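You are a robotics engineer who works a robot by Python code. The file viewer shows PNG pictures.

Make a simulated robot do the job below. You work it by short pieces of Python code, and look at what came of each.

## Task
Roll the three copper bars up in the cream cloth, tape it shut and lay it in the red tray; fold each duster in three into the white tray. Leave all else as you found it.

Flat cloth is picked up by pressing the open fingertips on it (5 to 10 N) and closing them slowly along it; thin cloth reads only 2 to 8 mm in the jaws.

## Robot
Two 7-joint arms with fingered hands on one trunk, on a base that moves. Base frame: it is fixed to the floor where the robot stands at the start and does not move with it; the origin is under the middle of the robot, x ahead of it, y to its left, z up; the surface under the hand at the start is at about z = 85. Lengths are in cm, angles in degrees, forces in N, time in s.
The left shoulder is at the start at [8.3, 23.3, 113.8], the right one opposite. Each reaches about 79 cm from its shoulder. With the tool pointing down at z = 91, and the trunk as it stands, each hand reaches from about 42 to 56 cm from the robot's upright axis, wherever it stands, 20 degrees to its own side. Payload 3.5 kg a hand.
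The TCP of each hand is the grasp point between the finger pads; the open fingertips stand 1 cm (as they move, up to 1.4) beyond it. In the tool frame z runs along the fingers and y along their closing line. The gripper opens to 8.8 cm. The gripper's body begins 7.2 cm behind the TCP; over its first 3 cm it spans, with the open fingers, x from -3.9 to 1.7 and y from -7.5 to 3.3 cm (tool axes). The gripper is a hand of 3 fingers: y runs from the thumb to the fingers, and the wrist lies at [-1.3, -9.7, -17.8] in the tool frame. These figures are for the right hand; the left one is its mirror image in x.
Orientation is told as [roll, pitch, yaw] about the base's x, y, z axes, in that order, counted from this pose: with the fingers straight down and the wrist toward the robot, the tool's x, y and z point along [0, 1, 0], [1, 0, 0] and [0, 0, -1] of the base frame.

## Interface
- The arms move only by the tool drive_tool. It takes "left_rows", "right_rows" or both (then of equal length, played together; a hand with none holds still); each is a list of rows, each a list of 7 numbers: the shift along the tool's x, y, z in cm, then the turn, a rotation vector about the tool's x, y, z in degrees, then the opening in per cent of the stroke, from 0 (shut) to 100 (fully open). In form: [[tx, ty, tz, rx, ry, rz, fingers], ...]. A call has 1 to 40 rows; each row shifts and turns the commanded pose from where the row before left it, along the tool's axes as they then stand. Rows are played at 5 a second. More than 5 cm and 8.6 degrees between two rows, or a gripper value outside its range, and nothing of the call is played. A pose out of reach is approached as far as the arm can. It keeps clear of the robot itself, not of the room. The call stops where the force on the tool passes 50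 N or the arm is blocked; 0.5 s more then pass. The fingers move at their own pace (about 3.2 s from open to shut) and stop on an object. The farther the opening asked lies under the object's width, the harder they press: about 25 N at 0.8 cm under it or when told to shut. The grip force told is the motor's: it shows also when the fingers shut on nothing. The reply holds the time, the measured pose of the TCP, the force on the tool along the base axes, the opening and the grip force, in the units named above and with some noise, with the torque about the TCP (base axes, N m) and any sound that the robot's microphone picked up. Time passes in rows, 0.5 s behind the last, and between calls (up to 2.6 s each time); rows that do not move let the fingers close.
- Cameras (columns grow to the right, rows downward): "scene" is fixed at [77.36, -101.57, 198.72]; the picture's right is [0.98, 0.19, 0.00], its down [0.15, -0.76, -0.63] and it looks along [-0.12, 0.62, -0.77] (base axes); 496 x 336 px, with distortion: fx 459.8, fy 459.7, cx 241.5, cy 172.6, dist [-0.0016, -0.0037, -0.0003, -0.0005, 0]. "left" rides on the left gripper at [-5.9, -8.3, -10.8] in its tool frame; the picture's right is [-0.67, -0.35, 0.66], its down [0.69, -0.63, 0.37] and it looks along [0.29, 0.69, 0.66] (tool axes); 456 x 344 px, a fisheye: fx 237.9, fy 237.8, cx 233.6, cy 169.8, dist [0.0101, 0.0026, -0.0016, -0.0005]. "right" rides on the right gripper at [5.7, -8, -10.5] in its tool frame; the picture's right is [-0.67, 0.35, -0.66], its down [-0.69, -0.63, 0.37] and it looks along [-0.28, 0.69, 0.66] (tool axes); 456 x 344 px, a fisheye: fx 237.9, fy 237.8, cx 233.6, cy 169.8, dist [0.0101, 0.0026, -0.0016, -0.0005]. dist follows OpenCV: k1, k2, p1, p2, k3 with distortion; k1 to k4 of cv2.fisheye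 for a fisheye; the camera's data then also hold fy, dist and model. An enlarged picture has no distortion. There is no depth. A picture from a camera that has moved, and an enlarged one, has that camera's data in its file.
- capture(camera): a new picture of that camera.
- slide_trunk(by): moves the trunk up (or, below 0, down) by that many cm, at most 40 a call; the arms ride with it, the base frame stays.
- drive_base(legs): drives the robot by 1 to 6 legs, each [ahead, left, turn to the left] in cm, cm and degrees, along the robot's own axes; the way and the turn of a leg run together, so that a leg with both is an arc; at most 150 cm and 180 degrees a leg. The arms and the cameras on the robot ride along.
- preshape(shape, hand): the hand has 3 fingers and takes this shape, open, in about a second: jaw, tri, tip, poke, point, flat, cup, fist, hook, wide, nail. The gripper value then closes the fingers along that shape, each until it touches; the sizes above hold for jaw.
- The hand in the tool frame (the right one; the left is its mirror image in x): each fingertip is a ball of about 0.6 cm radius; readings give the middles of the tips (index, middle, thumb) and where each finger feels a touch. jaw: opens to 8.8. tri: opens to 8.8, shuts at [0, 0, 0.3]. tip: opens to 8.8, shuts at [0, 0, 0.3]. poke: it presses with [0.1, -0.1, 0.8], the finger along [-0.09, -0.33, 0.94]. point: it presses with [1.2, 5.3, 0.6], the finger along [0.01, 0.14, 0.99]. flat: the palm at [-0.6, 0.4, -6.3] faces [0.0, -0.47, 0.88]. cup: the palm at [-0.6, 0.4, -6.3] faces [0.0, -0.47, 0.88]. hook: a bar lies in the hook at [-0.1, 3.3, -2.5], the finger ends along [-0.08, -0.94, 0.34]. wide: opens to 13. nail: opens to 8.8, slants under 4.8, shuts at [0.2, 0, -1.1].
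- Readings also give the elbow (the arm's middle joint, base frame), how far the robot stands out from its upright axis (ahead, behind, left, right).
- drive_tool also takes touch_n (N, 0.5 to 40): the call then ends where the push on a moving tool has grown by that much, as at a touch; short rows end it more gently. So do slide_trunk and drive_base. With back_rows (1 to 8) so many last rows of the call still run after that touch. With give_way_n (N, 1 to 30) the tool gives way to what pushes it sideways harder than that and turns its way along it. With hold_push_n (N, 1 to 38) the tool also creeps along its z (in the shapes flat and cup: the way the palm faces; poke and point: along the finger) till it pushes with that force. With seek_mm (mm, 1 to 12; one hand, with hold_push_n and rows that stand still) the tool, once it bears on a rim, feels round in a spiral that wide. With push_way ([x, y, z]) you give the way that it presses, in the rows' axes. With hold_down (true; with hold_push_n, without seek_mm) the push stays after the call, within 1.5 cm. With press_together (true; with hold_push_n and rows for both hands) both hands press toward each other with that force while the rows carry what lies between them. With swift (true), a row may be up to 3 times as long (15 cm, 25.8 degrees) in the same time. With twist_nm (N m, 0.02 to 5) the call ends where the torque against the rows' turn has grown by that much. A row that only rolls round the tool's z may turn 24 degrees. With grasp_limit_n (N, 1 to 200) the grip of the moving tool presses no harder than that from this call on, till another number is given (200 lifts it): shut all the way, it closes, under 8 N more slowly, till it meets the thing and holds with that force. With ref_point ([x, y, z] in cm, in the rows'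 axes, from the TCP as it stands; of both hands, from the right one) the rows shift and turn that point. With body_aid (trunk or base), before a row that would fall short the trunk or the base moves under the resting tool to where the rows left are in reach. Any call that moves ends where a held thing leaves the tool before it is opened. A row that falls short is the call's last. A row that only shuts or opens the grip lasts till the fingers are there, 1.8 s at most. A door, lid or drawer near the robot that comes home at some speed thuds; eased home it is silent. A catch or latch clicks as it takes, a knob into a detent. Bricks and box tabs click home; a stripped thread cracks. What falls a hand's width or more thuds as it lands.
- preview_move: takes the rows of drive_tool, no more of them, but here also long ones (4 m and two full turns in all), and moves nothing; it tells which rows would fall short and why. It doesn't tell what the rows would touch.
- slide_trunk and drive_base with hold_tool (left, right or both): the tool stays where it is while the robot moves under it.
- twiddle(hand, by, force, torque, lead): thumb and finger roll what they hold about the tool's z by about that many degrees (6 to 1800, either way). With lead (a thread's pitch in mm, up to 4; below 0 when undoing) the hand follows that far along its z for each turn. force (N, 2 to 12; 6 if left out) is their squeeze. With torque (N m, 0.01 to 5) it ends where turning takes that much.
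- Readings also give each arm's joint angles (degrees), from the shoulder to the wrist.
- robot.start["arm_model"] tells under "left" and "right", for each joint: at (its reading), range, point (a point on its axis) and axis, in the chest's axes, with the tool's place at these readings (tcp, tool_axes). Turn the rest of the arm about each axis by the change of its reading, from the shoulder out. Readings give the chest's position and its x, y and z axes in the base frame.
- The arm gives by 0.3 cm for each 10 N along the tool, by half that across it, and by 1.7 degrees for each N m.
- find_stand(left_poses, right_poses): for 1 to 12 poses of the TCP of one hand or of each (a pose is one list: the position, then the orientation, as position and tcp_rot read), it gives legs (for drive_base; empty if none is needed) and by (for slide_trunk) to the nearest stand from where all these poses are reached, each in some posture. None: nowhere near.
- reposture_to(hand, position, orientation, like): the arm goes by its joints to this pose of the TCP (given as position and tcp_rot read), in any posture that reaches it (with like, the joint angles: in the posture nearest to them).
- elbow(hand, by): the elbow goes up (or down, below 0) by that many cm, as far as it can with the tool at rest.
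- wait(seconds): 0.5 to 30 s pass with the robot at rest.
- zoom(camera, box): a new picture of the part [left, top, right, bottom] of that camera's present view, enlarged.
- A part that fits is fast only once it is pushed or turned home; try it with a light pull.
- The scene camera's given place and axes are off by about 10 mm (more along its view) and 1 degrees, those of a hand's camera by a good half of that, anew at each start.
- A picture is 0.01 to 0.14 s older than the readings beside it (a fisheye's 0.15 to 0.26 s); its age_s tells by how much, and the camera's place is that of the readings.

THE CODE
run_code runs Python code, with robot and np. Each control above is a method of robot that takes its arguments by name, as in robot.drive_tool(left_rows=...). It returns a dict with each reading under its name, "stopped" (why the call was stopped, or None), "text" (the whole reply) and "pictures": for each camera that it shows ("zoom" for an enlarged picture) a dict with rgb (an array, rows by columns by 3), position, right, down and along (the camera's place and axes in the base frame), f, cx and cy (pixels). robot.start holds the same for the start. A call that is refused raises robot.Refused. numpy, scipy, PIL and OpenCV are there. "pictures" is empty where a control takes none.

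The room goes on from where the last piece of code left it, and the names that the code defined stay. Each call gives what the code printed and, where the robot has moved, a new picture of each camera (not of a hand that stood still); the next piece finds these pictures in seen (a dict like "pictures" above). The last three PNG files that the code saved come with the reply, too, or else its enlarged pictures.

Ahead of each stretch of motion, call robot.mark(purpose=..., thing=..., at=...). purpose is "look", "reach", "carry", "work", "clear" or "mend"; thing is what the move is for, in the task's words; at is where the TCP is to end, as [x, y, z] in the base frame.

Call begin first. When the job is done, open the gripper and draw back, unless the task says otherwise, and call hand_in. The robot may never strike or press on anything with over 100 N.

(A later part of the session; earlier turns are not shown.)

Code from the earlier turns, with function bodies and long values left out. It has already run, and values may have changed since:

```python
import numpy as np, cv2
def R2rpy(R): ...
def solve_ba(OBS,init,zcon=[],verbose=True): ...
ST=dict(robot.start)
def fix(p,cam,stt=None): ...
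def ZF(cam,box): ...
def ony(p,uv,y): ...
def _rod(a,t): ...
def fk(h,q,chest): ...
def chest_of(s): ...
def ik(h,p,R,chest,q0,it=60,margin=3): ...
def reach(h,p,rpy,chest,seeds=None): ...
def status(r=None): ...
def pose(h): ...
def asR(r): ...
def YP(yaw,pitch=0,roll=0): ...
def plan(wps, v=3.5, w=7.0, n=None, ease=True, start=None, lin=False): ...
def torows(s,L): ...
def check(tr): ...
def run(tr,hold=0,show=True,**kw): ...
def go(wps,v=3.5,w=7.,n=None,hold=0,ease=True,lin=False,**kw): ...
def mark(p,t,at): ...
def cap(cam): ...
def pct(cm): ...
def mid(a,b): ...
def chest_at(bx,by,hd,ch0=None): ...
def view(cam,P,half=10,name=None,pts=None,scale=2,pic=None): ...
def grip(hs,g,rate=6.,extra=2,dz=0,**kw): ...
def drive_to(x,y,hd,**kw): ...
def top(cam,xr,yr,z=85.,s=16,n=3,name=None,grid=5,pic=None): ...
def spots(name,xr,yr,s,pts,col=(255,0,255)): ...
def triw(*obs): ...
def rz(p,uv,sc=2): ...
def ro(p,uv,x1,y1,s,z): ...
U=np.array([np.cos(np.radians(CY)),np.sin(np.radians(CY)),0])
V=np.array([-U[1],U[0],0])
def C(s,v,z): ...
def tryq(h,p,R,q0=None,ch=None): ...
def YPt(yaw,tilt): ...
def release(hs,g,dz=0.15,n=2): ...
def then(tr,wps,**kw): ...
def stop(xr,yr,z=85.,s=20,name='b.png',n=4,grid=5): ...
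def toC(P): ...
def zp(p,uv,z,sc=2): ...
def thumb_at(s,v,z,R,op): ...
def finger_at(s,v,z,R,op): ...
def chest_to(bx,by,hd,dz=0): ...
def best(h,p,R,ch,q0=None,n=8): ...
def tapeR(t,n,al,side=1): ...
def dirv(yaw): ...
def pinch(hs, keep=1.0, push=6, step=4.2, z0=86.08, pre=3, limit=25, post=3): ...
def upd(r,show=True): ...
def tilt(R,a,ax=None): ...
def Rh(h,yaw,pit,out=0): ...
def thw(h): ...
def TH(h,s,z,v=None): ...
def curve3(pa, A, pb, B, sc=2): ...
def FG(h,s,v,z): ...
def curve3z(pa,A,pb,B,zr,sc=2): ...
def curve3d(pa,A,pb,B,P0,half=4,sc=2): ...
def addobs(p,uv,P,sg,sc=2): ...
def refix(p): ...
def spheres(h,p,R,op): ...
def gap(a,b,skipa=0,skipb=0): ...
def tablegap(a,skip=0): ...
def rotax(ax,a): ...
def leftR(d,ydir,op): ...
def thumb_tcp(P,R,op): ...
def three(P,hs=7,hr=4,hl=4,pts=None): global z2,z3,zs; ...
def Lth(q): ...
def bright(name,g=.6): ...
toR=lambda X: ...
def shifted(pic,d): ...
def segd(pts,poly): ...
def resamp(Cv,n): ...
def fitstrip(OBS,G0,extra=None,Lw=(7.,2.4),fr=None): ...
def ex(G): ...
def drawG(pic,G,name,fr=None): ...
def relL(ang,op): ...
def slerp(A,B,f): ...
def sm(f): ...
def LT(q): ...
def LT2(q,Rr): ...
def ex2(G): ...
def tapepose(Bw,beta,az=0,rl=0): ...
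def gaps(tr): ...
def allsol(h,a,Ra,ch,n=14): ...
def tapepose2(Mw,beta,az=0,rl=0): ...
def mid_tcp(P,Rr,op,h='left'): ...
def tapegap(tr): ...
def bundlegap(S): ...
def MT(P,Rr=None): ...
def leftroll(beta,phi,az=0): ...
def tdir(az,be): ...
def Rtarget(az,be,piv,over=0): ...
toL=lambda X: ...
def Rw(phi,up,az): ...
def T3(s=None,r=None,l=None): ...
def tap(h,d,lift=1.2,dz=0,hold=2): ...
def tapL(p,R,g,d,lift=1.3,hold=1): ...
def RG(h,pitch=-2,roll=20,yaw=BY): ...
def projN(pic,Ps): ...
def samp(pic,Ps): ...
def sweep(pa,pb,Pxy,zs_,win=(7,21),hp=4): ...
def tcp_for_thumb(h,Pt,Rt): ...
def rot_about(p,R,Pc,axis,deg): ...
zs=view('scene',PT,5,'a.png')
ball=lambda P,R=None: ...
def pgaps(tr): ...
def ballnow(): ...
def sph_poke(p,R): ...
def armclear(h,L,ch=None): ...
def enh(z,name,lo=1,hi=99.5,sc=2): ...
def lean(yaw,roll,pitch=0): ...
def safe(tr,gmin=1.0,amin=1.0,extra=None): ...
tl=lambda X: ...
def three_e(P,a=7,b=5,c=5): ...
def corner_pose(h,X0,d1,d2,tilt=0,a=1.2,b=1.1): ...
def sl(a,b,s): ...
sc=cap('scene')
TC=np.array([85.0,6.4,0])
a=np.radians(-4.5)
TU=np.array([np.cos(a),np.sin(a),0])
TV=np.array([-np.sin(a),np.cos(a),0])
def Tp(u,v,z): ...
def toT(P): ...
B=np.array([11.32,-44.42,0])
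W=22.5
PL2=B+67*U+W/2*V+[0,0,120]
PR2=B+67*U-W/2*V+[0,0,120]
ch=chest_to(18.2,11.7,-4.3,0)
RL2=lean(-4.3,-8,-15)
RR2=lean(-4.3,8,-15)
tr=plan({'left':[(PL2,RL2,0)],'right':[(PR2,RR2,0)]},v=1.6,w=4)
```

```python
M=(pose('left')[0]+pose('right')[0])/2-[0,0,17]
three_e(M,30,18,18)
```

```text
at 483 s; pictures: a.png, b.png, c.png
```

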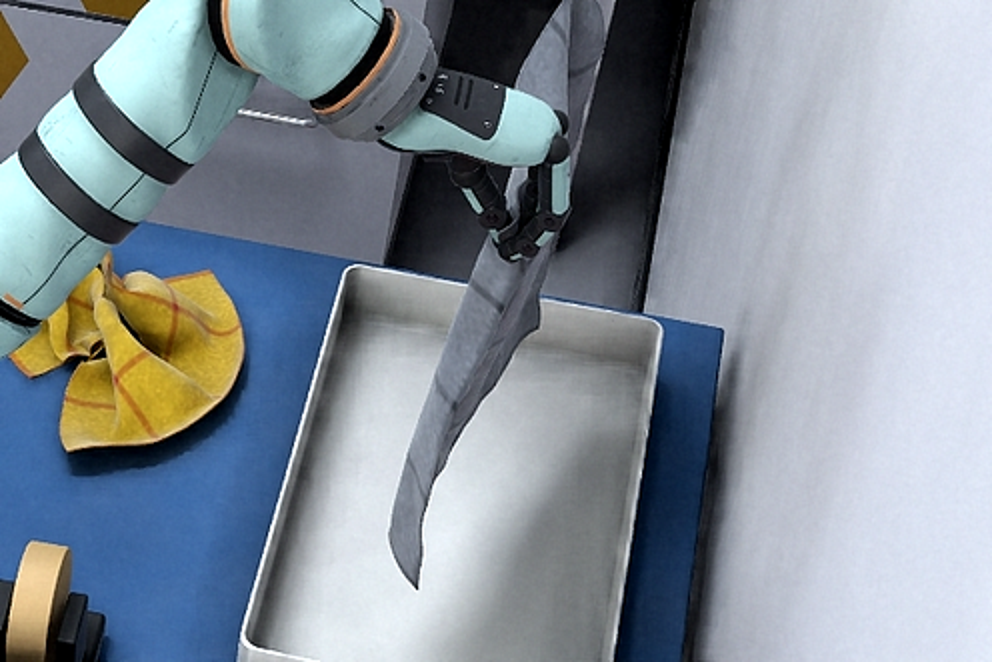

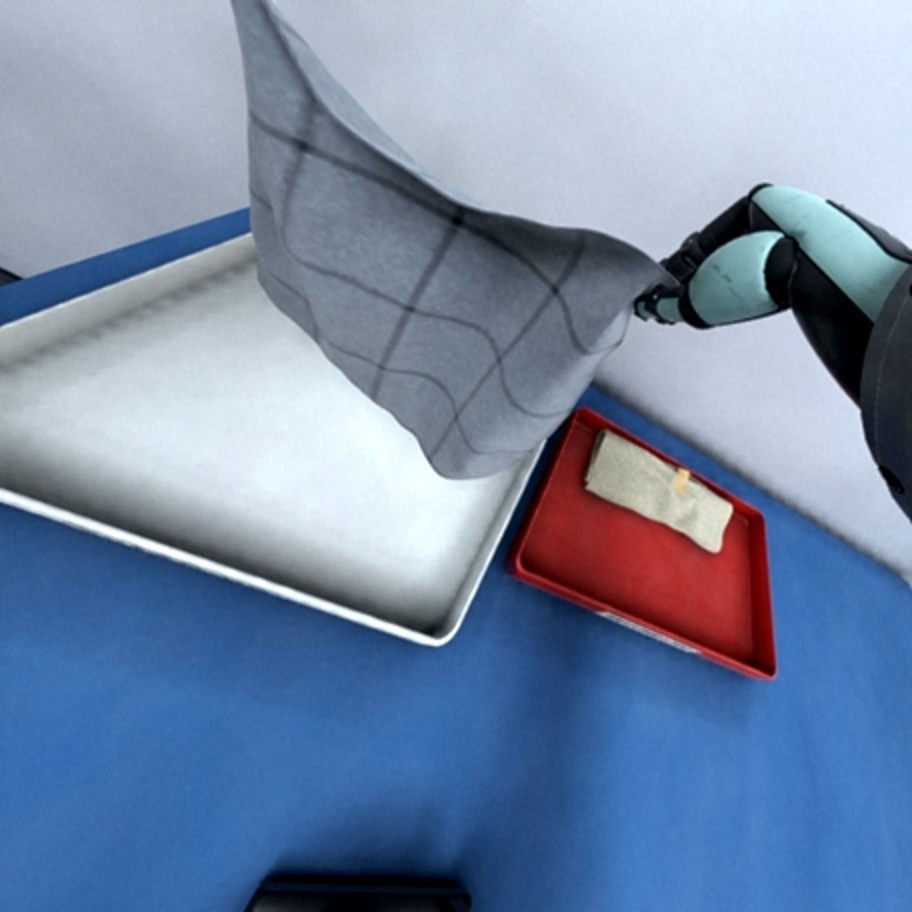

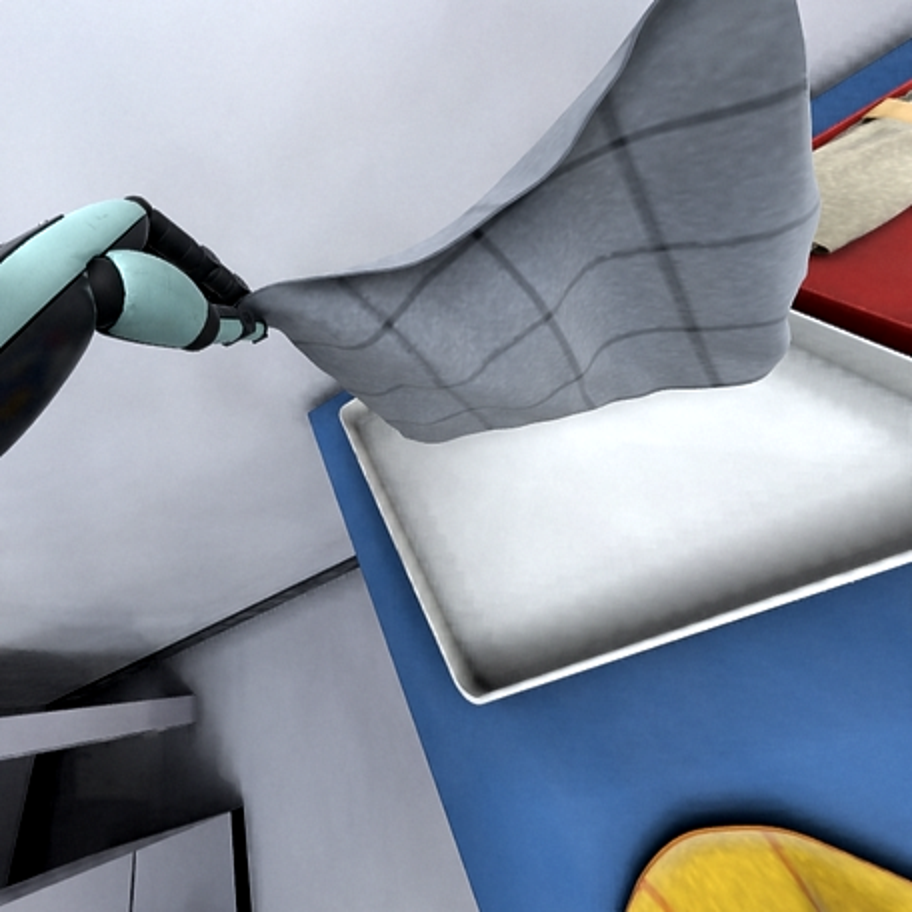

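```python
def tt(n,**k):
    X,e=T3(**k); print(n,np.round(toT(X),1),np.round(e,2)); return X
G={}
G['11']=tt('g11',r=(304,145),l=(389,324)); G['12']=tt('g12',r=(457,215),l=(478,232)); G['13']=tt('g13',r=(556,290),l=(617,142))
G['22']=tt('g22',r=(409,309),l=(550,316)); G['23']=tt('g23',r=(498,362),l=(662,246))
G['32']=tt('g32',r=(383,367),l=(580,375)); G['33']=tt('g33',r=(457,415),l=(693,326))
tt('b2',r=(373,400),l=(592,409)); tt('b3',r=(432,462),l=(714,385))
tt('t3',r=(586,231),l=(598,103)); tt('t1',r=(315,92),l=(337,275))
tt('BL',s=(538,328),r=(259,280)); tt('BL',s=(538,328),l=(412,439))
tt('BR',s=(417,588),r=(500,472)); tt('BR',s=(417,588),l=(787,345))
tt('trayNL',s=(347,266),l=(477,701)); tt('trayFL',s=(660,318),l=(342,412)); tt('trayNR',s=(241,645),r=(443,643))
for a_,b_ in [('11','12'),('12','13'),('12','22'),('22','32'),('13','23'),('23','33'),('22','23'),('32','33')]: print(a_,b_,np.linalg.norm(G[a_]-G[b_]).round(2))
```

```text
g11 [ -0.1   5.1 114.6] [0.05 0.05]
g12 [  1.5  -1.4 114.7] [0.09 0.09]
g13 [  1.1  -8.2 114.8] [0. 0.]
g22 [ -0.6  -2.1 108. ] [0.02 0.02]
g23 [ -0.6  -8.3 108.2] [0.07 0.07]
g32 [ -1.3  -2.4 100.9] [0.02 0.02]
g33 [ -2.   -8.5 101.5] [0.01 0.01]
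b2 [-1.2 -2.6 94.4] [0.05 0.05]
b3 [-2.7 -9.5 93. ] [0.01 0.01]
t3 [  1.2  -7.3 118.6] [0.82 0.82]
t1 [  1.1   5.6 117.5] [0.6 0.6]
BL [ 2.8 11.1 93. ] [0.16 0.16]
BL [ 2.8 10.4 93.6] [0.1 0.1]
BR [ -1.4 -14.8  94.2] [0.2 0.2]
BR [ -1.9 -14.1  93.3] [0.66 0.66]
trayNL [-10.8  16.4  90.5] [0.06 0.06]
trayFL [10.4 16.9 90.4] [0.22 0.22]
trayNR [-10.8 -18.1  89.7] [0. 0.]
11 12 6.73
12 13 6.85
12 22 7.08
22 32 7.12
13 23 6.89
23 33 6.82
22 23 6.21
32 33 6.18
at 483 s; pictures: none, as the robot has not moved
```

```python
FL=85.6
def both(path,W,vc,yaw=-4.5,roll=8,grip=0):
    o={'left':[],'right':[]}
    for q in path:
        u,z,pt=q[:3]; w=q[3] if len(q)>3 else W; g=q[4] if len(q)>4 else grip
        for h,s in (('left',1),('right',-1)):
            o[h].append((Tp(u+s*SK,vc+s*w/2,z+s*DZ),lean(yaw,-roll*s,pt),g))
    return o
SK=0.0; DZ=0.0
W=23.3; vc=-0.3
path=[(5.5,117,-15),(7.4,113.6,-16),(6.6,111.9,-16),(3,110.9,-15),(-1,109.9,-14),(-4.4,108.1,-13),(-5.5,105.5,-12),(-5.5,103.4,-12)]
tr=plan(both(path,W,vc),v=1.0,w=3)
print(len(tr['left']))
for a_,b_ in list(zip(tr['left'],tr['right']))[::2]: print(np.round(toT(a_[0]),1),np.round(toT(b_[0]),1))
print(safe(tr))
```

```text
31
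[  1.1  10.2 119.9] [  0.3 -12.4 119.9]
[  2.7  10.7 119.3] [  2.3 -12.2 119.2]
[  4.1  11.1 118.3] [  4.  -12.1 118.3]
[  5.4  11.3 117.1] [  5.4 -12.  117.1]
[  6.6  11.4 115.6] [  6.6 -11.9 115.6]
[  7.4  11.4 113.8] [  7.4 -11.9 113.8]
[  6.7  11.3 111.9] [  6.7 -12.  111.9]
[  5.   11.4 111.3] [  5.  -12.  111.3]
[  2.9  11.4 110.9] [  2.9 -12.  110.9]
[  1.   11.3 110.4] [  1.  -12.  110.4]
[ -0.9  11.3 109.9] [ -0.9 -12.  109.9]
[ -2.8  11.4 109.2] [ -2.8 -12.  109.2]
[ -4.4  11.4 108.1] [ -4.4 -12.  108.1]
[ -5.3  11.3 106.4] [ -5.3 -12.  106.4]
[ -5.5  11.3 104.5] [ -5.5 -12.  104.5]
[ -5.5  11.3 103.4] [ -5.5 -12.  103.4]
preview(31 rows): every row is in reach
left fingertips at the last pose, as now bent (base frame): [[81.0, 18.2, 103.1], [80.8, 19.3, 102.9], [80.0, 18.6, 102.8]]
right fingertips at the last pose, as now bent (base frame): [[79.2, -4.5, 103.2], [78.4, -5.8, 102.9], [78.1, -4.8, 103.0]]
gaps [ 8.9 17.4 17.4] arm {'left': (array([15.7, 21.5]), np.float64(0.02)), 'right': (array([12.9, 10.4]), np.float64(0.02))} OK
True
at 483 s; pictures: scene
```

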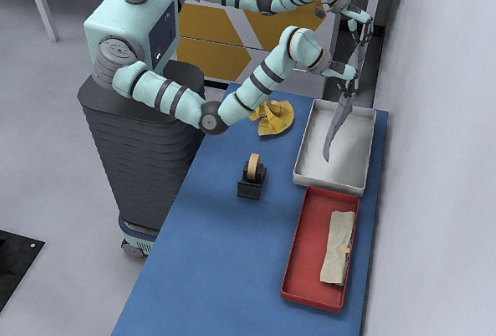

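```python
tr=plan(both(path[:6],W,vc),v=1.0,w=3)
mark('work','fold grey duster in three',Tp(-4.4,vc+W/2,108.1))
if safe(tr):
    r=run(tr)
    print(toT(pose('left')[0]),toT(pose('right')[0]))
    three_e(Tp(0,0,92),20,17,17)
```

```text
preview(26 rows): every row is in reach
left fingertips at the last pose, as now bent (base frame): [[82.1, 18.2, 107.8], [81.9, 19.3, 107.6], [81.0, 18.5, 107.5]]
right fingertips at the last pose, as now bent (base frame): [[80.2, -4.6, 107.9], [79.5, -5.9, 107.6], [79.2, -4.8, 107.7]]
gaps [ 8.9 22.1 22.1] arm {'left': (array([18.1, 23.9]), np.float64(0.02)), 'right': (array([15.4, 11.6]), np.float64(0.02))} OK
t 488.3 stopped: None | base [18.49, 13.39, -5.3]
  l [81.52, 18.33, 108.03] [-8.3, -12.9, -2.8] F [-0.6, -2.2, -1.3] open 0.0 grip 12.1 q [58, 27, -26, 93, 54, -100, 77]
  r [79.7, -4.98, 108.09] [8.0, -13.1, -6.4] F [-3.0, -2.6, -1.7] open 0.0 grip 11.7 q [54, 20, -15, 93, 49, -103, 66]
  > left joints allow a turn about the tool's z of: [120.0, -100.0]
  > right joints allow a turn about the tool's z of: [110.0, -120.0]
  > stops so far: 1
[ -4.41  11.62 108.03] [ -4.39 -11.76 108.09]
at 489 s; pictures: scene, right, left, a.png, b.png, c.png
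```

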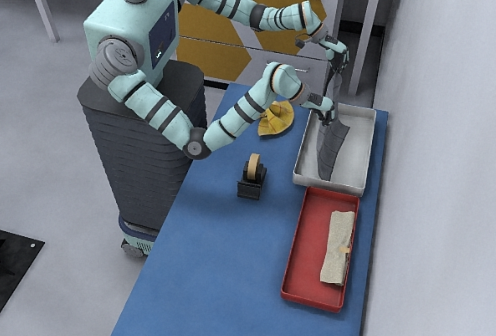

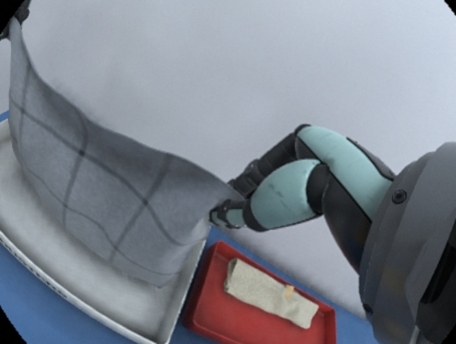

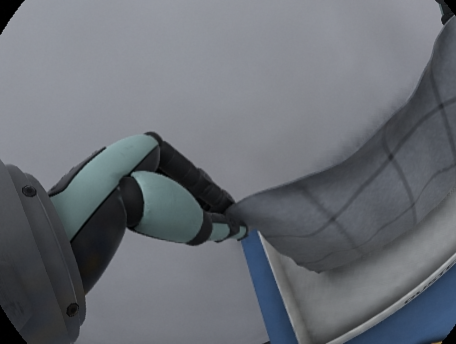

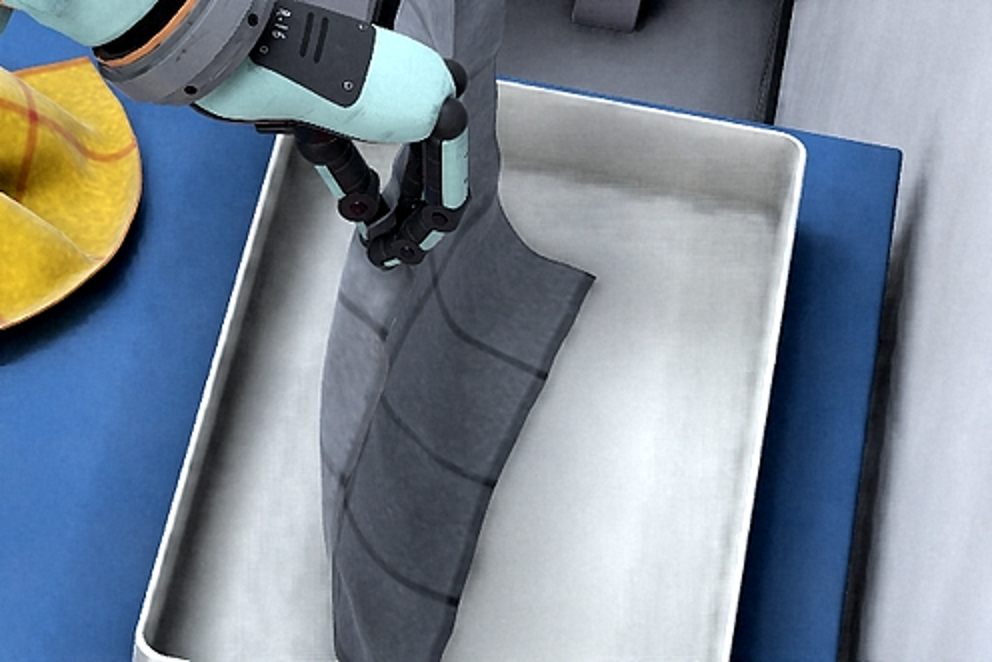

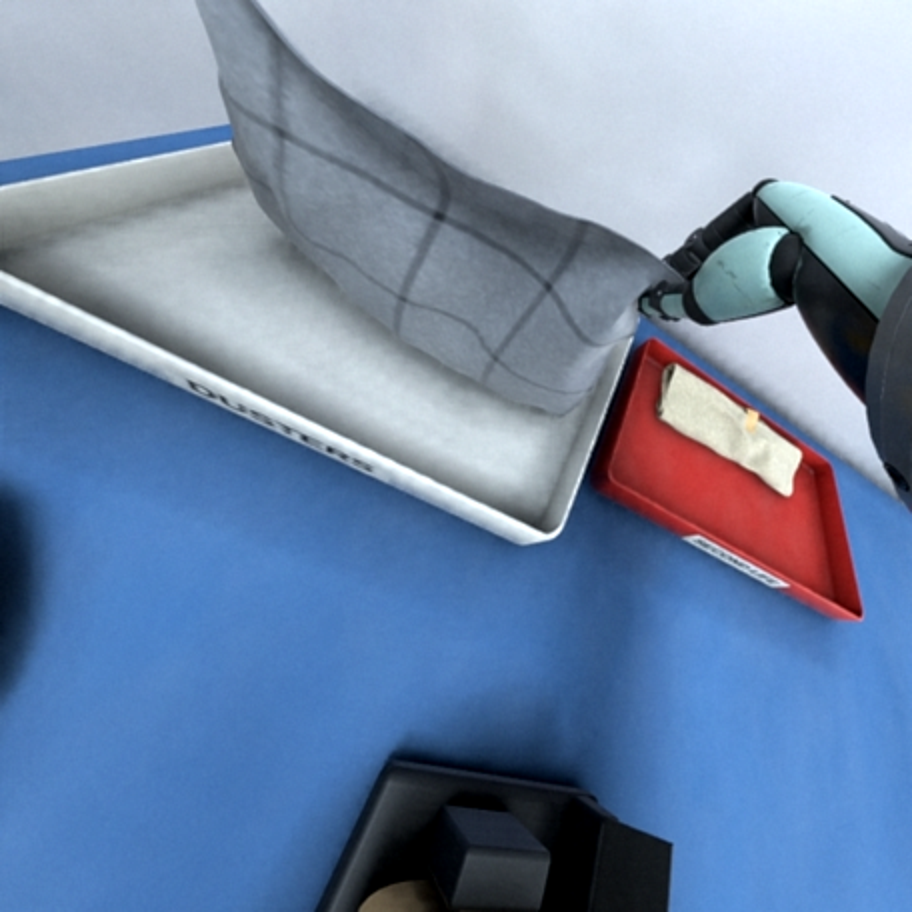

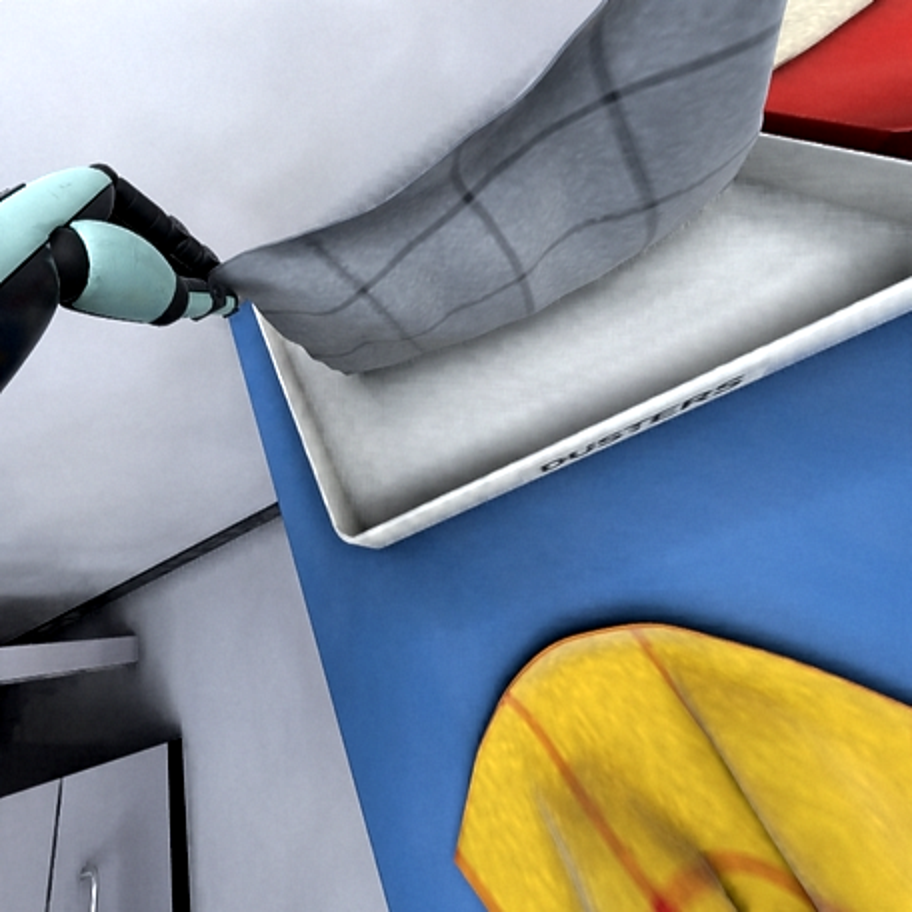

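```python
for uv in [(596,277),(546,378),(496,485),(458,603),(440,660)]: print(uv,np.round(toT(zp(zs,uv,85.7)),1))
G={}
G['11']=tt('g11',r=(280,134),l=(363,290)); G['12']=tt('g12',r=(440,216),l=(468,198)); G['13']=tt('g13',r=(548,286),l=(612,97))
G['22']=tt('g22',r=(402,298),l=(521,274)); G['23']=tt('g23',r=(496,360),l=(650,206))
zs=view('scene',Tp(0,0,88),17,'a.png')
```

```text
(596, 277) [ 3.5 10.9 85.7]
(546, 378) [ 2.3  4.4 85.7]
(496, 485) [ 1.2 -2.2 85.7]
(458, 603) [ 0.7 -8.9 85.7]
(440, 660) [  0.5 -12.   85.7]
g11 [ -5.    6.4 102.5] [0.04 0.04]
g12 [ -3.8  -0.5 102.5] [0.02 0.02]
g13 [ -4.1  -7.2 103.2] [0.03 0.03]
g22 [-5.3 -1.  96.2] [0.05 0.05]
g23 [-5.5 -7.7 96. ] [0.01 0.01]
at 489 s; pictures: a.png
```

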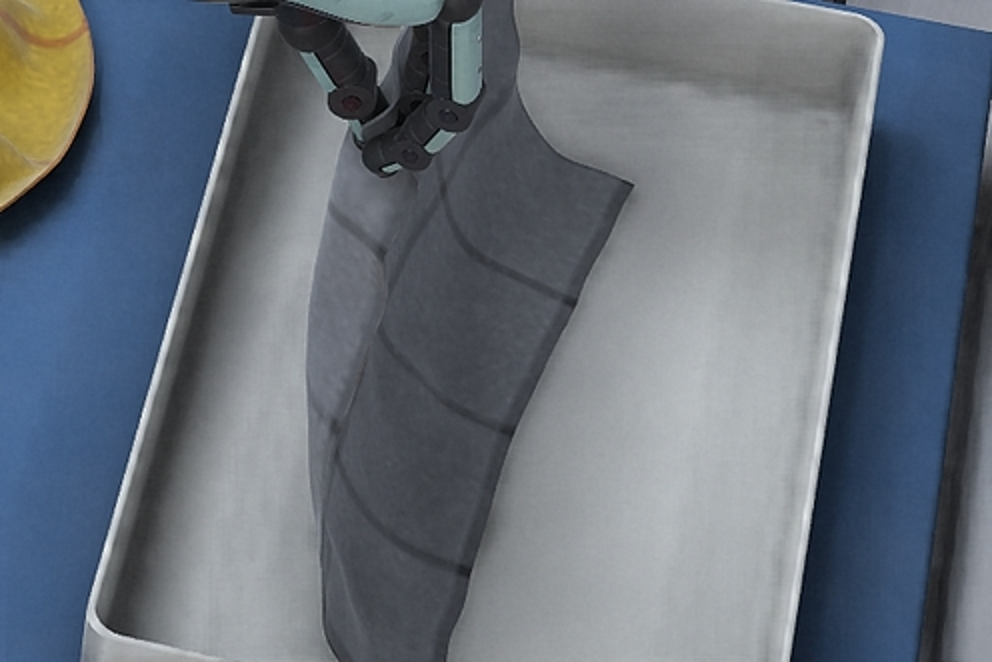

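```python
DZ=0.55; vc=0.4
path=[(0,110.6,-14),(4,112.6,-15),(7.5,113.4,-16),(7.2,111.9,-16),(3.8,110.7,-15),(0.6,109.4,-14),(-1.4,108.1,-13)]
tr=plan(both(path,W,vc),v=1.0,w=3)
mark('mend','grey duster: lay the hem farther back',Tp(-1.4,vc+W/2,108.6))
if safe(tr):
    r=run(tr)
    print(toT(pose('left')[0]),toT(pose('right')[0]))
    three_e(Tp(0,0,92),20,17,17)
    zs=view('scene',Tp(0,-3,88),19,'a.png')
```

```text
preview(26 rows): every row is in reach
left fingertips at the last pose, as now bent (base frame): [[85.2, 18.4, 108.4], [84.8, 19.5, 108.2], [84.0, 18.7, 108.1]]
right fingertips at the last pose, as now bent (base frame): [[83.2, -4.3, 107.3], [82.5, -5.6, 107.1], [82.2, -4.6, 107.1]]
gaps [ 9.6 22.3 21.5] arm {'left': (array([18.3, 24. ]), np.float64(0.02)), 'right': (array([15.7, 11.7]), np.float64(0.02))} OK
t 494.0 stopped: None | base [18.49, 13.39, -5.3]
  l [84.58, 18.45, 108.64] [-8.3, -13.0, -2.7] F [-0.3, -1.0, 0.3] open 0.0 grip 12.1 q [62, 27, -26, 85, 52, -95, 72]
  r [82.69, -4.76, 107.51] [8.3, -12.8, -6.6] F [-2.2, -0.6, -0.7] open 0.0 grip 12.3 q [58, 20, -16, 84, 47, -96, 63]
  > left joints allow a turn about the tool's z of: [100.0, -90.0]
  > right joints allow a turn about the tool's z of: [90.0, -90.0]
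  > stops so far: 1
[ -1.36  11.98 108.64] [ -1.43 -11.31 107.51]
at 494 s; pictures: scene, right, left, b.png, c.png, a.png
```

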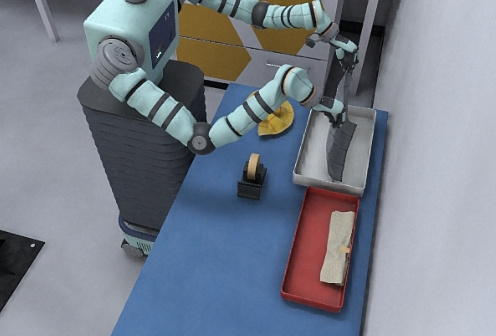

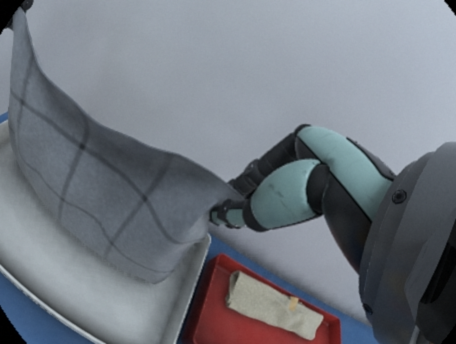

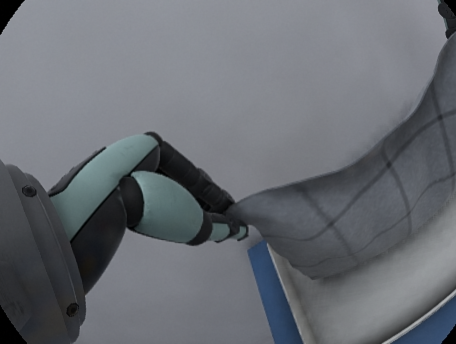

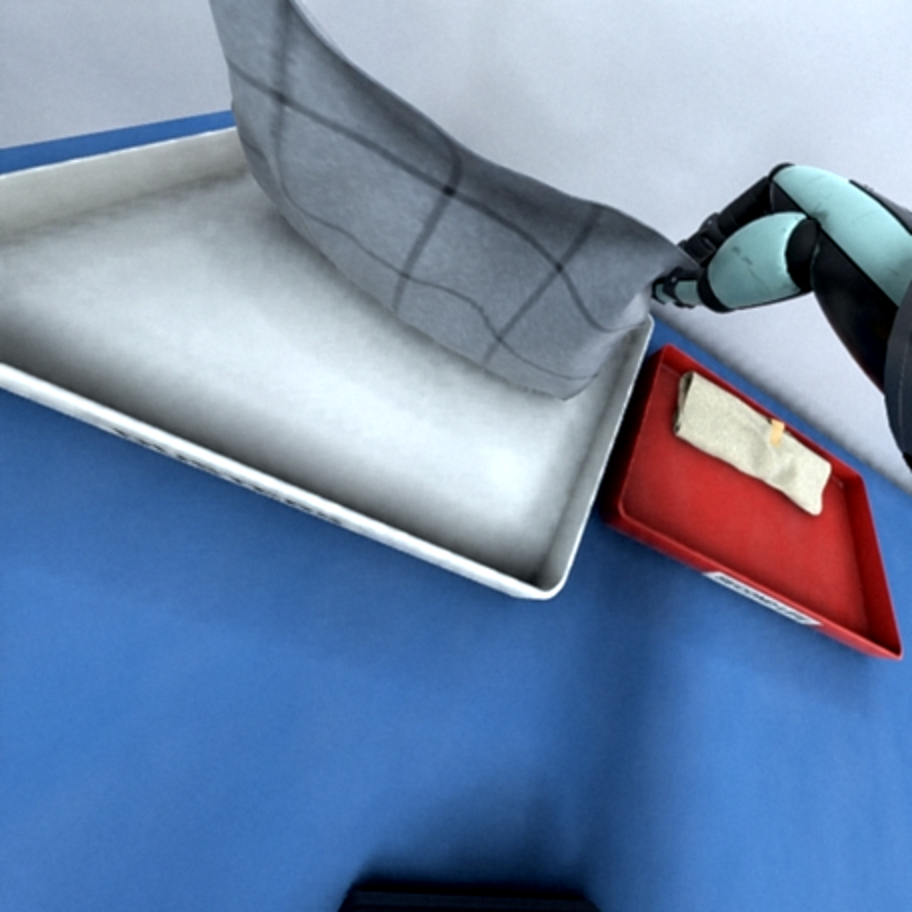

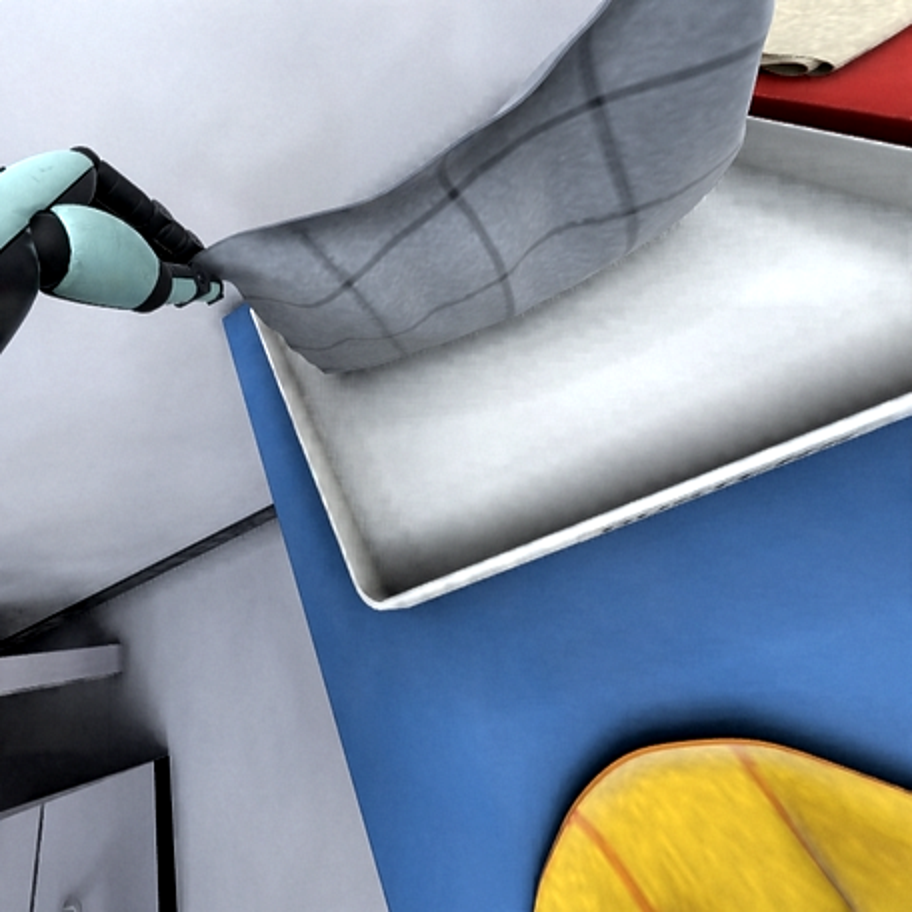

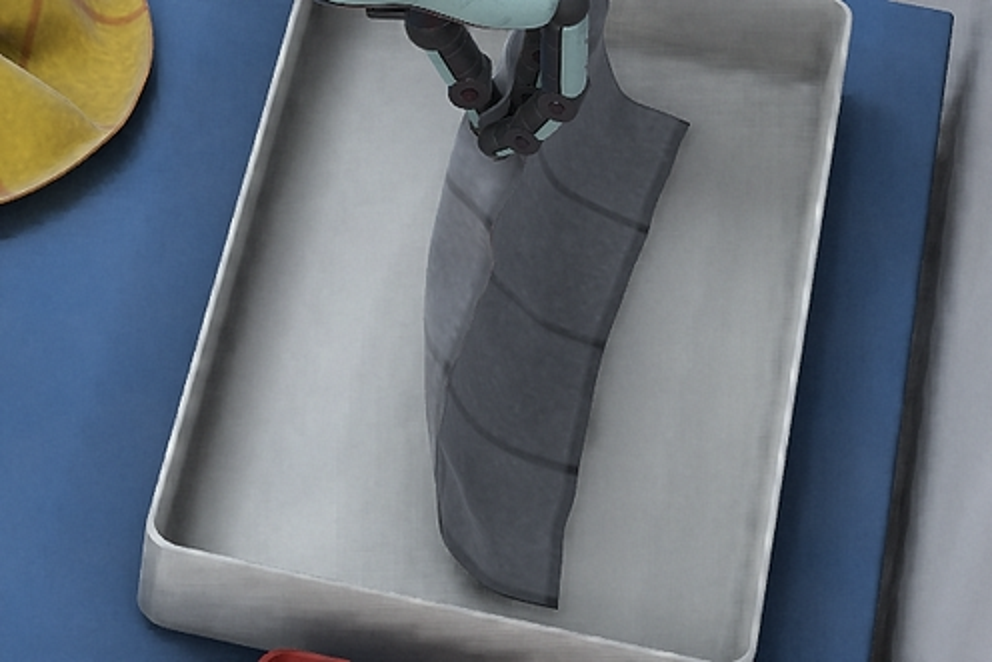

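```python
for uv in [(689,123),(649,230),(604,346),(578,471),(557,608)]: print(uv,np.round(toT(zp(zs,uv,85.7)),1))
G={}
G['11']=tt('g11',r=(283,99),l=(348,285)); G['12']=tt('g12',r=(450,191),l=(453,193)); G['13']=tt('g13',r=(559,267),l=(597,102))
G['22']=tt('g22',r=(404,274),l=(504,277)); G['23']=tt('g23',r=(498,339),l=(632,212))
tt('t2',r=(455,142),l=(442,160));tt('t3',r=(597,204),l=(581,32))
```

```text
(689, 123) [ 5.6 13.  85.7]
(649, 230) [ 4.8  6.4 85.7]
(604, 346) [ 4.  -0.3 85.7]
(578, 471) [ 3.9 -7.  85.7]
(557, 608) [  4.1 -13.9  85.7]
g11 [ -2.    7.1 102.8] [0.05 0.05]
g12 [ -0.7   0.2 102.5] [0.01 0.01]
g13 [ -1.   -6.5 102.8] [0.04 0.04]
g22 [-2.3  0.1 96.1] [0.05 0.05]
g23 [-2.7 -6.4 96. ] [0.03 0.03]
t2 [ -1.2   0.5 105.9] [0.18 0.18]
t3 [ -0.8  -6.  107.2] [0.45 0.45]
at 494 s; pictures: none, as the robot has not moved
```

```python
SK=-0.2
path=[(-3.4,106.0,-12),(-4.5,104.0,-12),(-4.0,102.6,-12),(0,98.9,-14),(4.3,95.2,-16)]
tr=plan(both(path,W,vc),v=1.0,w=3)
mark('work','fold grey duster in three',Tp(4.3,vc+W/2,95.7))
if safe(tr):
    r=run(tr)
    print(toT(pose('left')[0]),toT(pose('right')[0]))
    three_e(Tp(0,0,88),20,14,14)
    zs=view('scene',Tp(0,-3,88),19,'a.png')
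```

```text
preview(20 rows): every row is in reach
left fingertips at the last pose, as now bent (base frame): [[90.5, 18.1, 95.5], [90.3, 19.2, 95.2], [89.4, 18.4, 95.1]]
right fingertips at the last pose, as now bent (base frame): [[89.1, -4.7, 94.4], [88.4, -6.0, 94.2], [88.2, -5.0, 94.2]]
gaps [9.6 9.7 8.6] arm {'left': (array([15.9, 14.1]), np.float64(0.02)), 'right': (array([13.4,  7.3]), np.float64(0.02))} OK
t 499.4 stopped: None | base [18.49, 13.39, -5.3]
  l [89.96, 18.16, 95.72] [-8.1, -15.7, -1.9] F [0.7, -0.2, -0.4] open 0.0 grip 12.7 q [59, 21, -34, 62, 34, -62, 63]
  r [88.66, -5.05, 94.62] [8.4, -15.4, -6.4] F [-3.4, -1.7, -0.8] open 0.0 grip 11.5 q [58, 16, -24, 56, 31, -58, 50]
  > left joints allow a turn about the tool's z of: [60.0, -60.0]
  > right joints allow a turn about the tool's z of: [50.0, -50.0]
  > stops so far: 1
[ 4.02 12.11 95.72] [  4.55 -11.13  94.62]
at 499 s; pictures: scene, right, left, b.png, c.png, a.png
```

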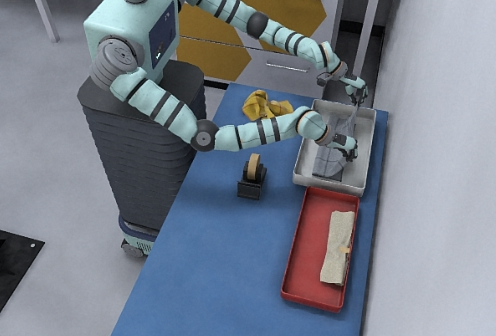

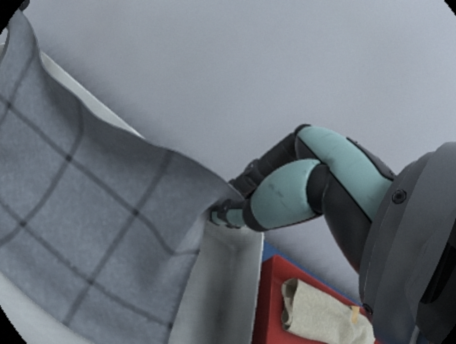

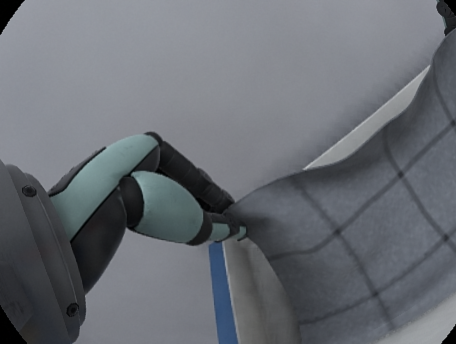

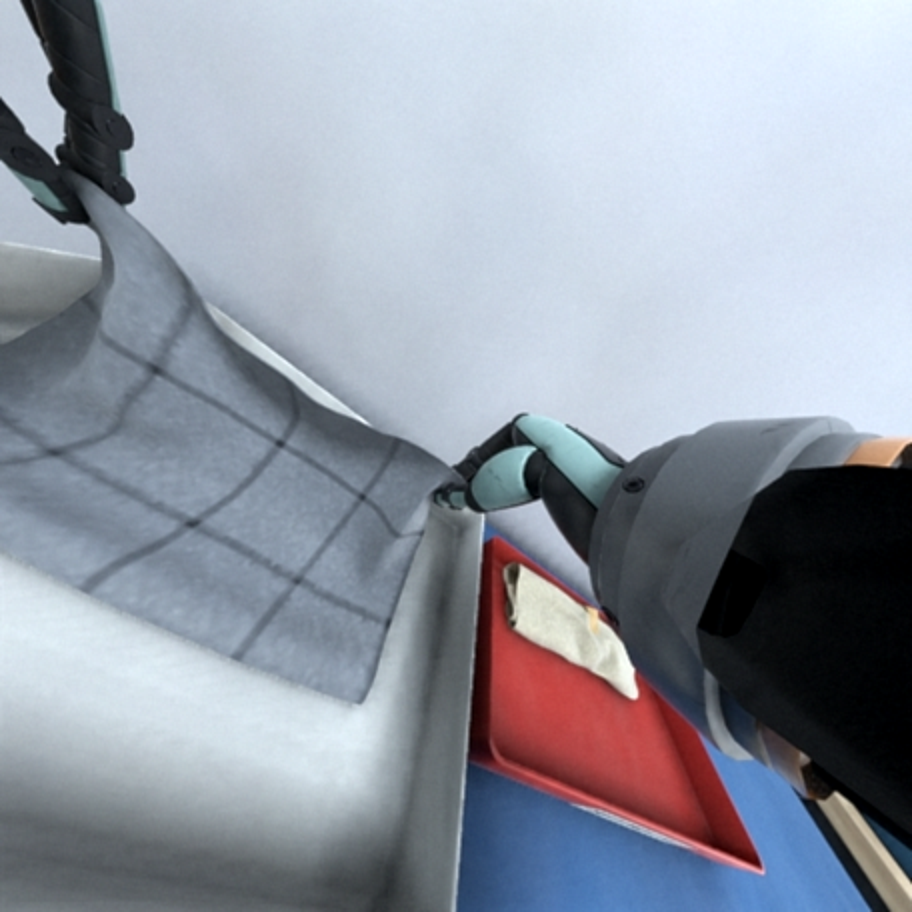

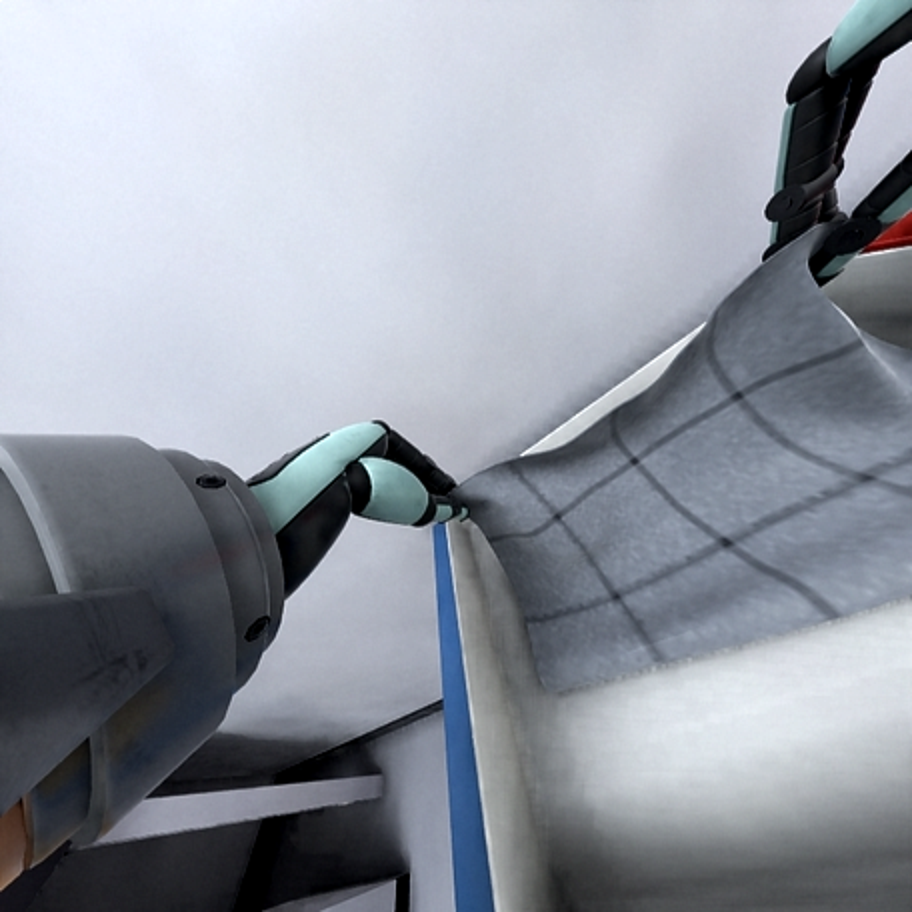

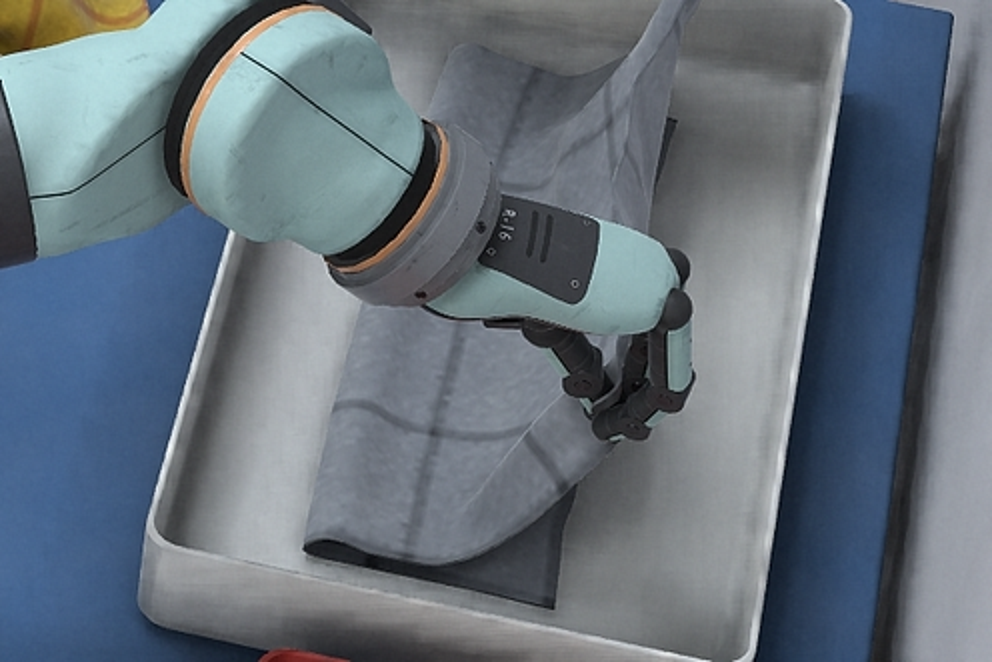

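```python
for uv,z in [((555,608),85.7),((677,118),85.7),((304,549),86.0),((450,52),86.6),((335,402),86.3),((360,305),86.3),((412,562),86.2),((535,66),86.5)]: print(uv,np.round(toT(zp(zs,uv,z)),1))
G={}
G['11']=tt('g11',r=(156,370),l=(556,517)); G['12']=tt('g12',r=(280,443),l=(635,460)); G['13']=tt('g13',r=(363,497),l=(738,395))
G['21']=tt('g21',r=(53,452),l=(617,597));G['22']=tt('g22',r=(192,523),l=(726,541)); G['23']=tt('g23',r=(296,580),l=(869,478))
tt('f2',r=(84,590),l=(836,616));tt('t2',r=(297,390),l=(613,412));tt('t3',r=(398,437),l=(708,322));tt('t1',r=(195,290),l=(518,460))
```

```text
(555, 608) [  4.1 -13.9  85.7]
(677, 118) [ 5.1 13.1 85.7]
(304, 549) [ -5.4 -13.9  86. ]
(450, 52) [-4.5 13.5 86.6]
(335, 402) [-5.6 -6.6 86.3]
(360, 305) [-5.6 -1.3 86.3]
(412, 562) [ -1.4 -13.6  86.2]
(535, 66) [-1.  13.7 86.5]
g11 [ 2.5  7.2 90.3] [0.02 0.02]
g12 [ 3.6  0.3 89.6] [0.02 0.02]
g13 [ 3.5 -6.5 89.8] [0.04 0.04]
g21 [-1.6  7.2 85.8] [0.07 0.07]
g22 [-1.6  0.2 86.1] [0.03 0.03]
g23 [-1.8 -6.5 86.1] [0.09 0.09]
f2 [-5.5  0.2 86.2] [0.07 0.07]
t2 [ 3.7  0.5 94.5] [0.02 0.02]
t3 [ 4.3 -5.8 95.6] [0.16 0.16]
t1 [ 4.   6.8 95.6] [0. 0.]
at 499 s; pictures: none, as the robot has not moved
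```

```python
def both2(path,W,vc,yaw=-4.5,roll=8):
    # rows: u,z,pitch,sk,dz,grip(cm)
    o={'left':[],'right':[]}
    for q in path:
        u,z,pt,sk,dz=q[:5]; g=pct(q[5]) if len(q)>5 else 0; w=q[6] if len(q)>6 else W
        for h,s in (('left',1),('right',-1)):
            o[h].append((Tp(u+s*sk,vc+s*w/2,z+s*dz),lean(yaw,-roll*s,pt),g))
    return o
path=[(3.7,94.2,-16,0.1,0.5),(0.3,91.3,-16,0.2,0.35),(-2.4,88.9,-15,0.1,0.15),(-3.4,87.4,-15,0,0)]
tr=plan(both2(path,W,vc+0.2),v=0.9,w=3)
mark('work','fold grey duster in three',Tp(-3.4,vc+W/2,87.4))
if safe(tr,gmin=0.5):
    r=run(tr,touch_n=8)
    print(toT(pose('left')[0]),toT(pose('right')[0]))
    three_e(Tp(-1,0,87),20,14,14)
    zs=view('scene',Tp(0,-3,88),19,'a.png')
```

```text
preview(15 rows): every row is in reach
left fingertips at the last pose, as now bent (base frame): [[83.1, 18.7, 87.1], [82.9, 19.9, 86.9], [82.1, 19.1, 86.8]]
right fingertips at the last pose, as now bent (base frame): [[81.3, -4.0, 87.2], [80.6, -5.3, 86.9], [80.4, -4.3, 87.0]]
gaps [9.5 1.4 1.4] arm {'left': (array([10.7,  6.9]), np.float64(0.02)), 'right': (array([9. , 0.8]), np.float64(0.01))} NOT RUN
at 499 s; pictures: scene
```

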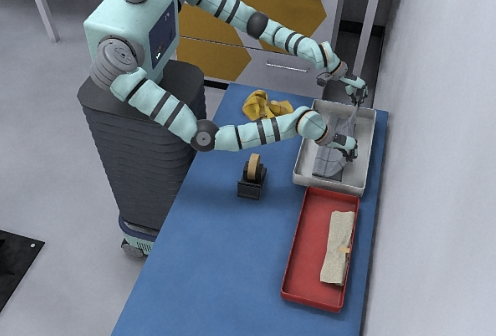

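```python
print(ST['right_elbow'],ST['left_elbow'])
p,R=pose('right'); print('wrist',p+R@np.array([-1.3,-9.7,-17.8]))
for pt in (-15,-10,-5):
  for rl in (8,14):
    path=[(3.7,94.2,-15,0.1,0.5),(0.3,91.3,(pt-15)/2,0.2,0.35),(-2.4,88.9,pt,0.1,0.15),(-3.4,87.4,pt,0,0)]
    tr=plan(both2(path,W,vc+0.2,roll=rl),v=0.9,w=3)
    P_,R_=tr['right'][-1][:2]
    print(pt,rl,armclear('right',tr['right']),armclear('left',tr['left']),'wrist',np.round(P_+R_@np.array([-1.3,-9.7,-17.8]),1))
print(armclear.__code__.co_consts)
```

```text
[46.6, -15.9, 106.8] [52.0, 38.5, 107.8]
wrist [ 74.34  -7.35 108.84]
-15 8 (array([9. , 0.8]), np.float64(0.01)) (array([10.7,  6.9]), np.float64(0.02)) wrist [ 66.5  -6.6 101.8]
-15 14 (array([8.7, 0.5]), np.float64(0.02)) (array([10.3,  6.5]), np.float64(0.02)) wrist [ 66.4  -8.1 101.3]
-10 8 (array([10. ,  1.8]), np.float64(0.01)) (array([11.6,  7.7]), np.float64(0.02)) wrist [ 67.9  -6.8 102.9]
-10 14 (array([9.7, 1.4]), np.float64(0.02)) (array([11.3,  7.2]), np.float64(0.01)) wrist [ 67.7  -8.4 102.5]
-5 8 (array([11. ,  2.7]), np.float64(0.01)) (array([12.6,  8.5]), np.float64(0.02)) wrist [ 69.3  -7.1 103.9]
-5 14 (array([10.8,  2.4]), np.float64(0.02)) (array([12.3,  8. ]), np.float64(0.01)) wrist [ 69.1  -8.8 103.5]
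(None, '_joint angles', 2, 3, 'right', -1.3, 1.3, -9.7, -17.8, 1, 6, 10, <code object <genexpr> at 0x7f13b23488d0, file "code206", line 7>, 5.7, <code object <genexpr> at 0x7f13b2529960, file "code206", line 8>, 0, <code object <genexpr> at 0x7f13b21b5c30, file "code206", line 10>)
at 499 s; pictures: none, as the robot has not moved
```

```python
path=[(3.7,94.2,-15,0.1,0.5),(0.3,91.3,-12,0.2,0.35),(-2.4,88.9,-10,0.1,0.15),(-3.4,87.4,-9,0,0)]
tr=plan(both2(path,W,vc+0.2),v=0.9,w=3)
mark('work','fold grey duster in three',Tp(-3.4,vc+W/2,87.4))
if safe(tr,gmin=0.5):
    r=run(tr,touch_n=8)
    print(toT(pose('left')[0]),toT(pose('right')[0]),ST['right_elbow'])
    three_e(Tp(-1,0,87),20,14,14)
    zs=view('scene',Tp(0,-3,88),19,'a.png')
```

```text
preview(15 rows): every row is in reach
left fingertips at the last pose, as now bent (base frame): [[83.0, 18.7, 87.1], [82.8, 19.9, 86.9], [82.0, 19.1, 86.9]]
right fingertips at the last pose, as now bent (base frame): [[81.2, -4.0, 87.1], [80.5, -5.3, 86.9], [80.3, -4.3, 87.0]]
gaps [9.5 1.4 1.4] arm {'left': (array([11.8,  7.9]), np.float64(0.02)), 'right': (array([10.2,  2. ]), np.float64(0.01))} OK
t 504.9 stopped: None | base [18.49, 13.39, -5.3]
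  l [82.57, 18.93, 87.4] [-8.2, -9.0, -3.4] F [0.7, -2.6, -0.8] open 0.0 grip 12.2 q [46, 23, -36, 74, 34, -66, 67]
  r [80.72, -4.31, 87.4] [7.8, -9.3, -5.9] F [1.3, 1.2, -0.4] open 0.0 grip 12.2 q [43, 17, -26, 73, 31, -67, 56]
  > left joints allow a turn about the tool's z of: [80.0, -80.0]
  > right joints allow a turn about the tool's z of: [80.0, -80.0]
  > stops so far: 1
[-3.41 12.3  87.4 ] [ -3.43 -11.01  87.4 ] [41.3, -17.8, 100.8]
at 505 s; pictures: scene, right, left, b.png, c.png, a.png
```

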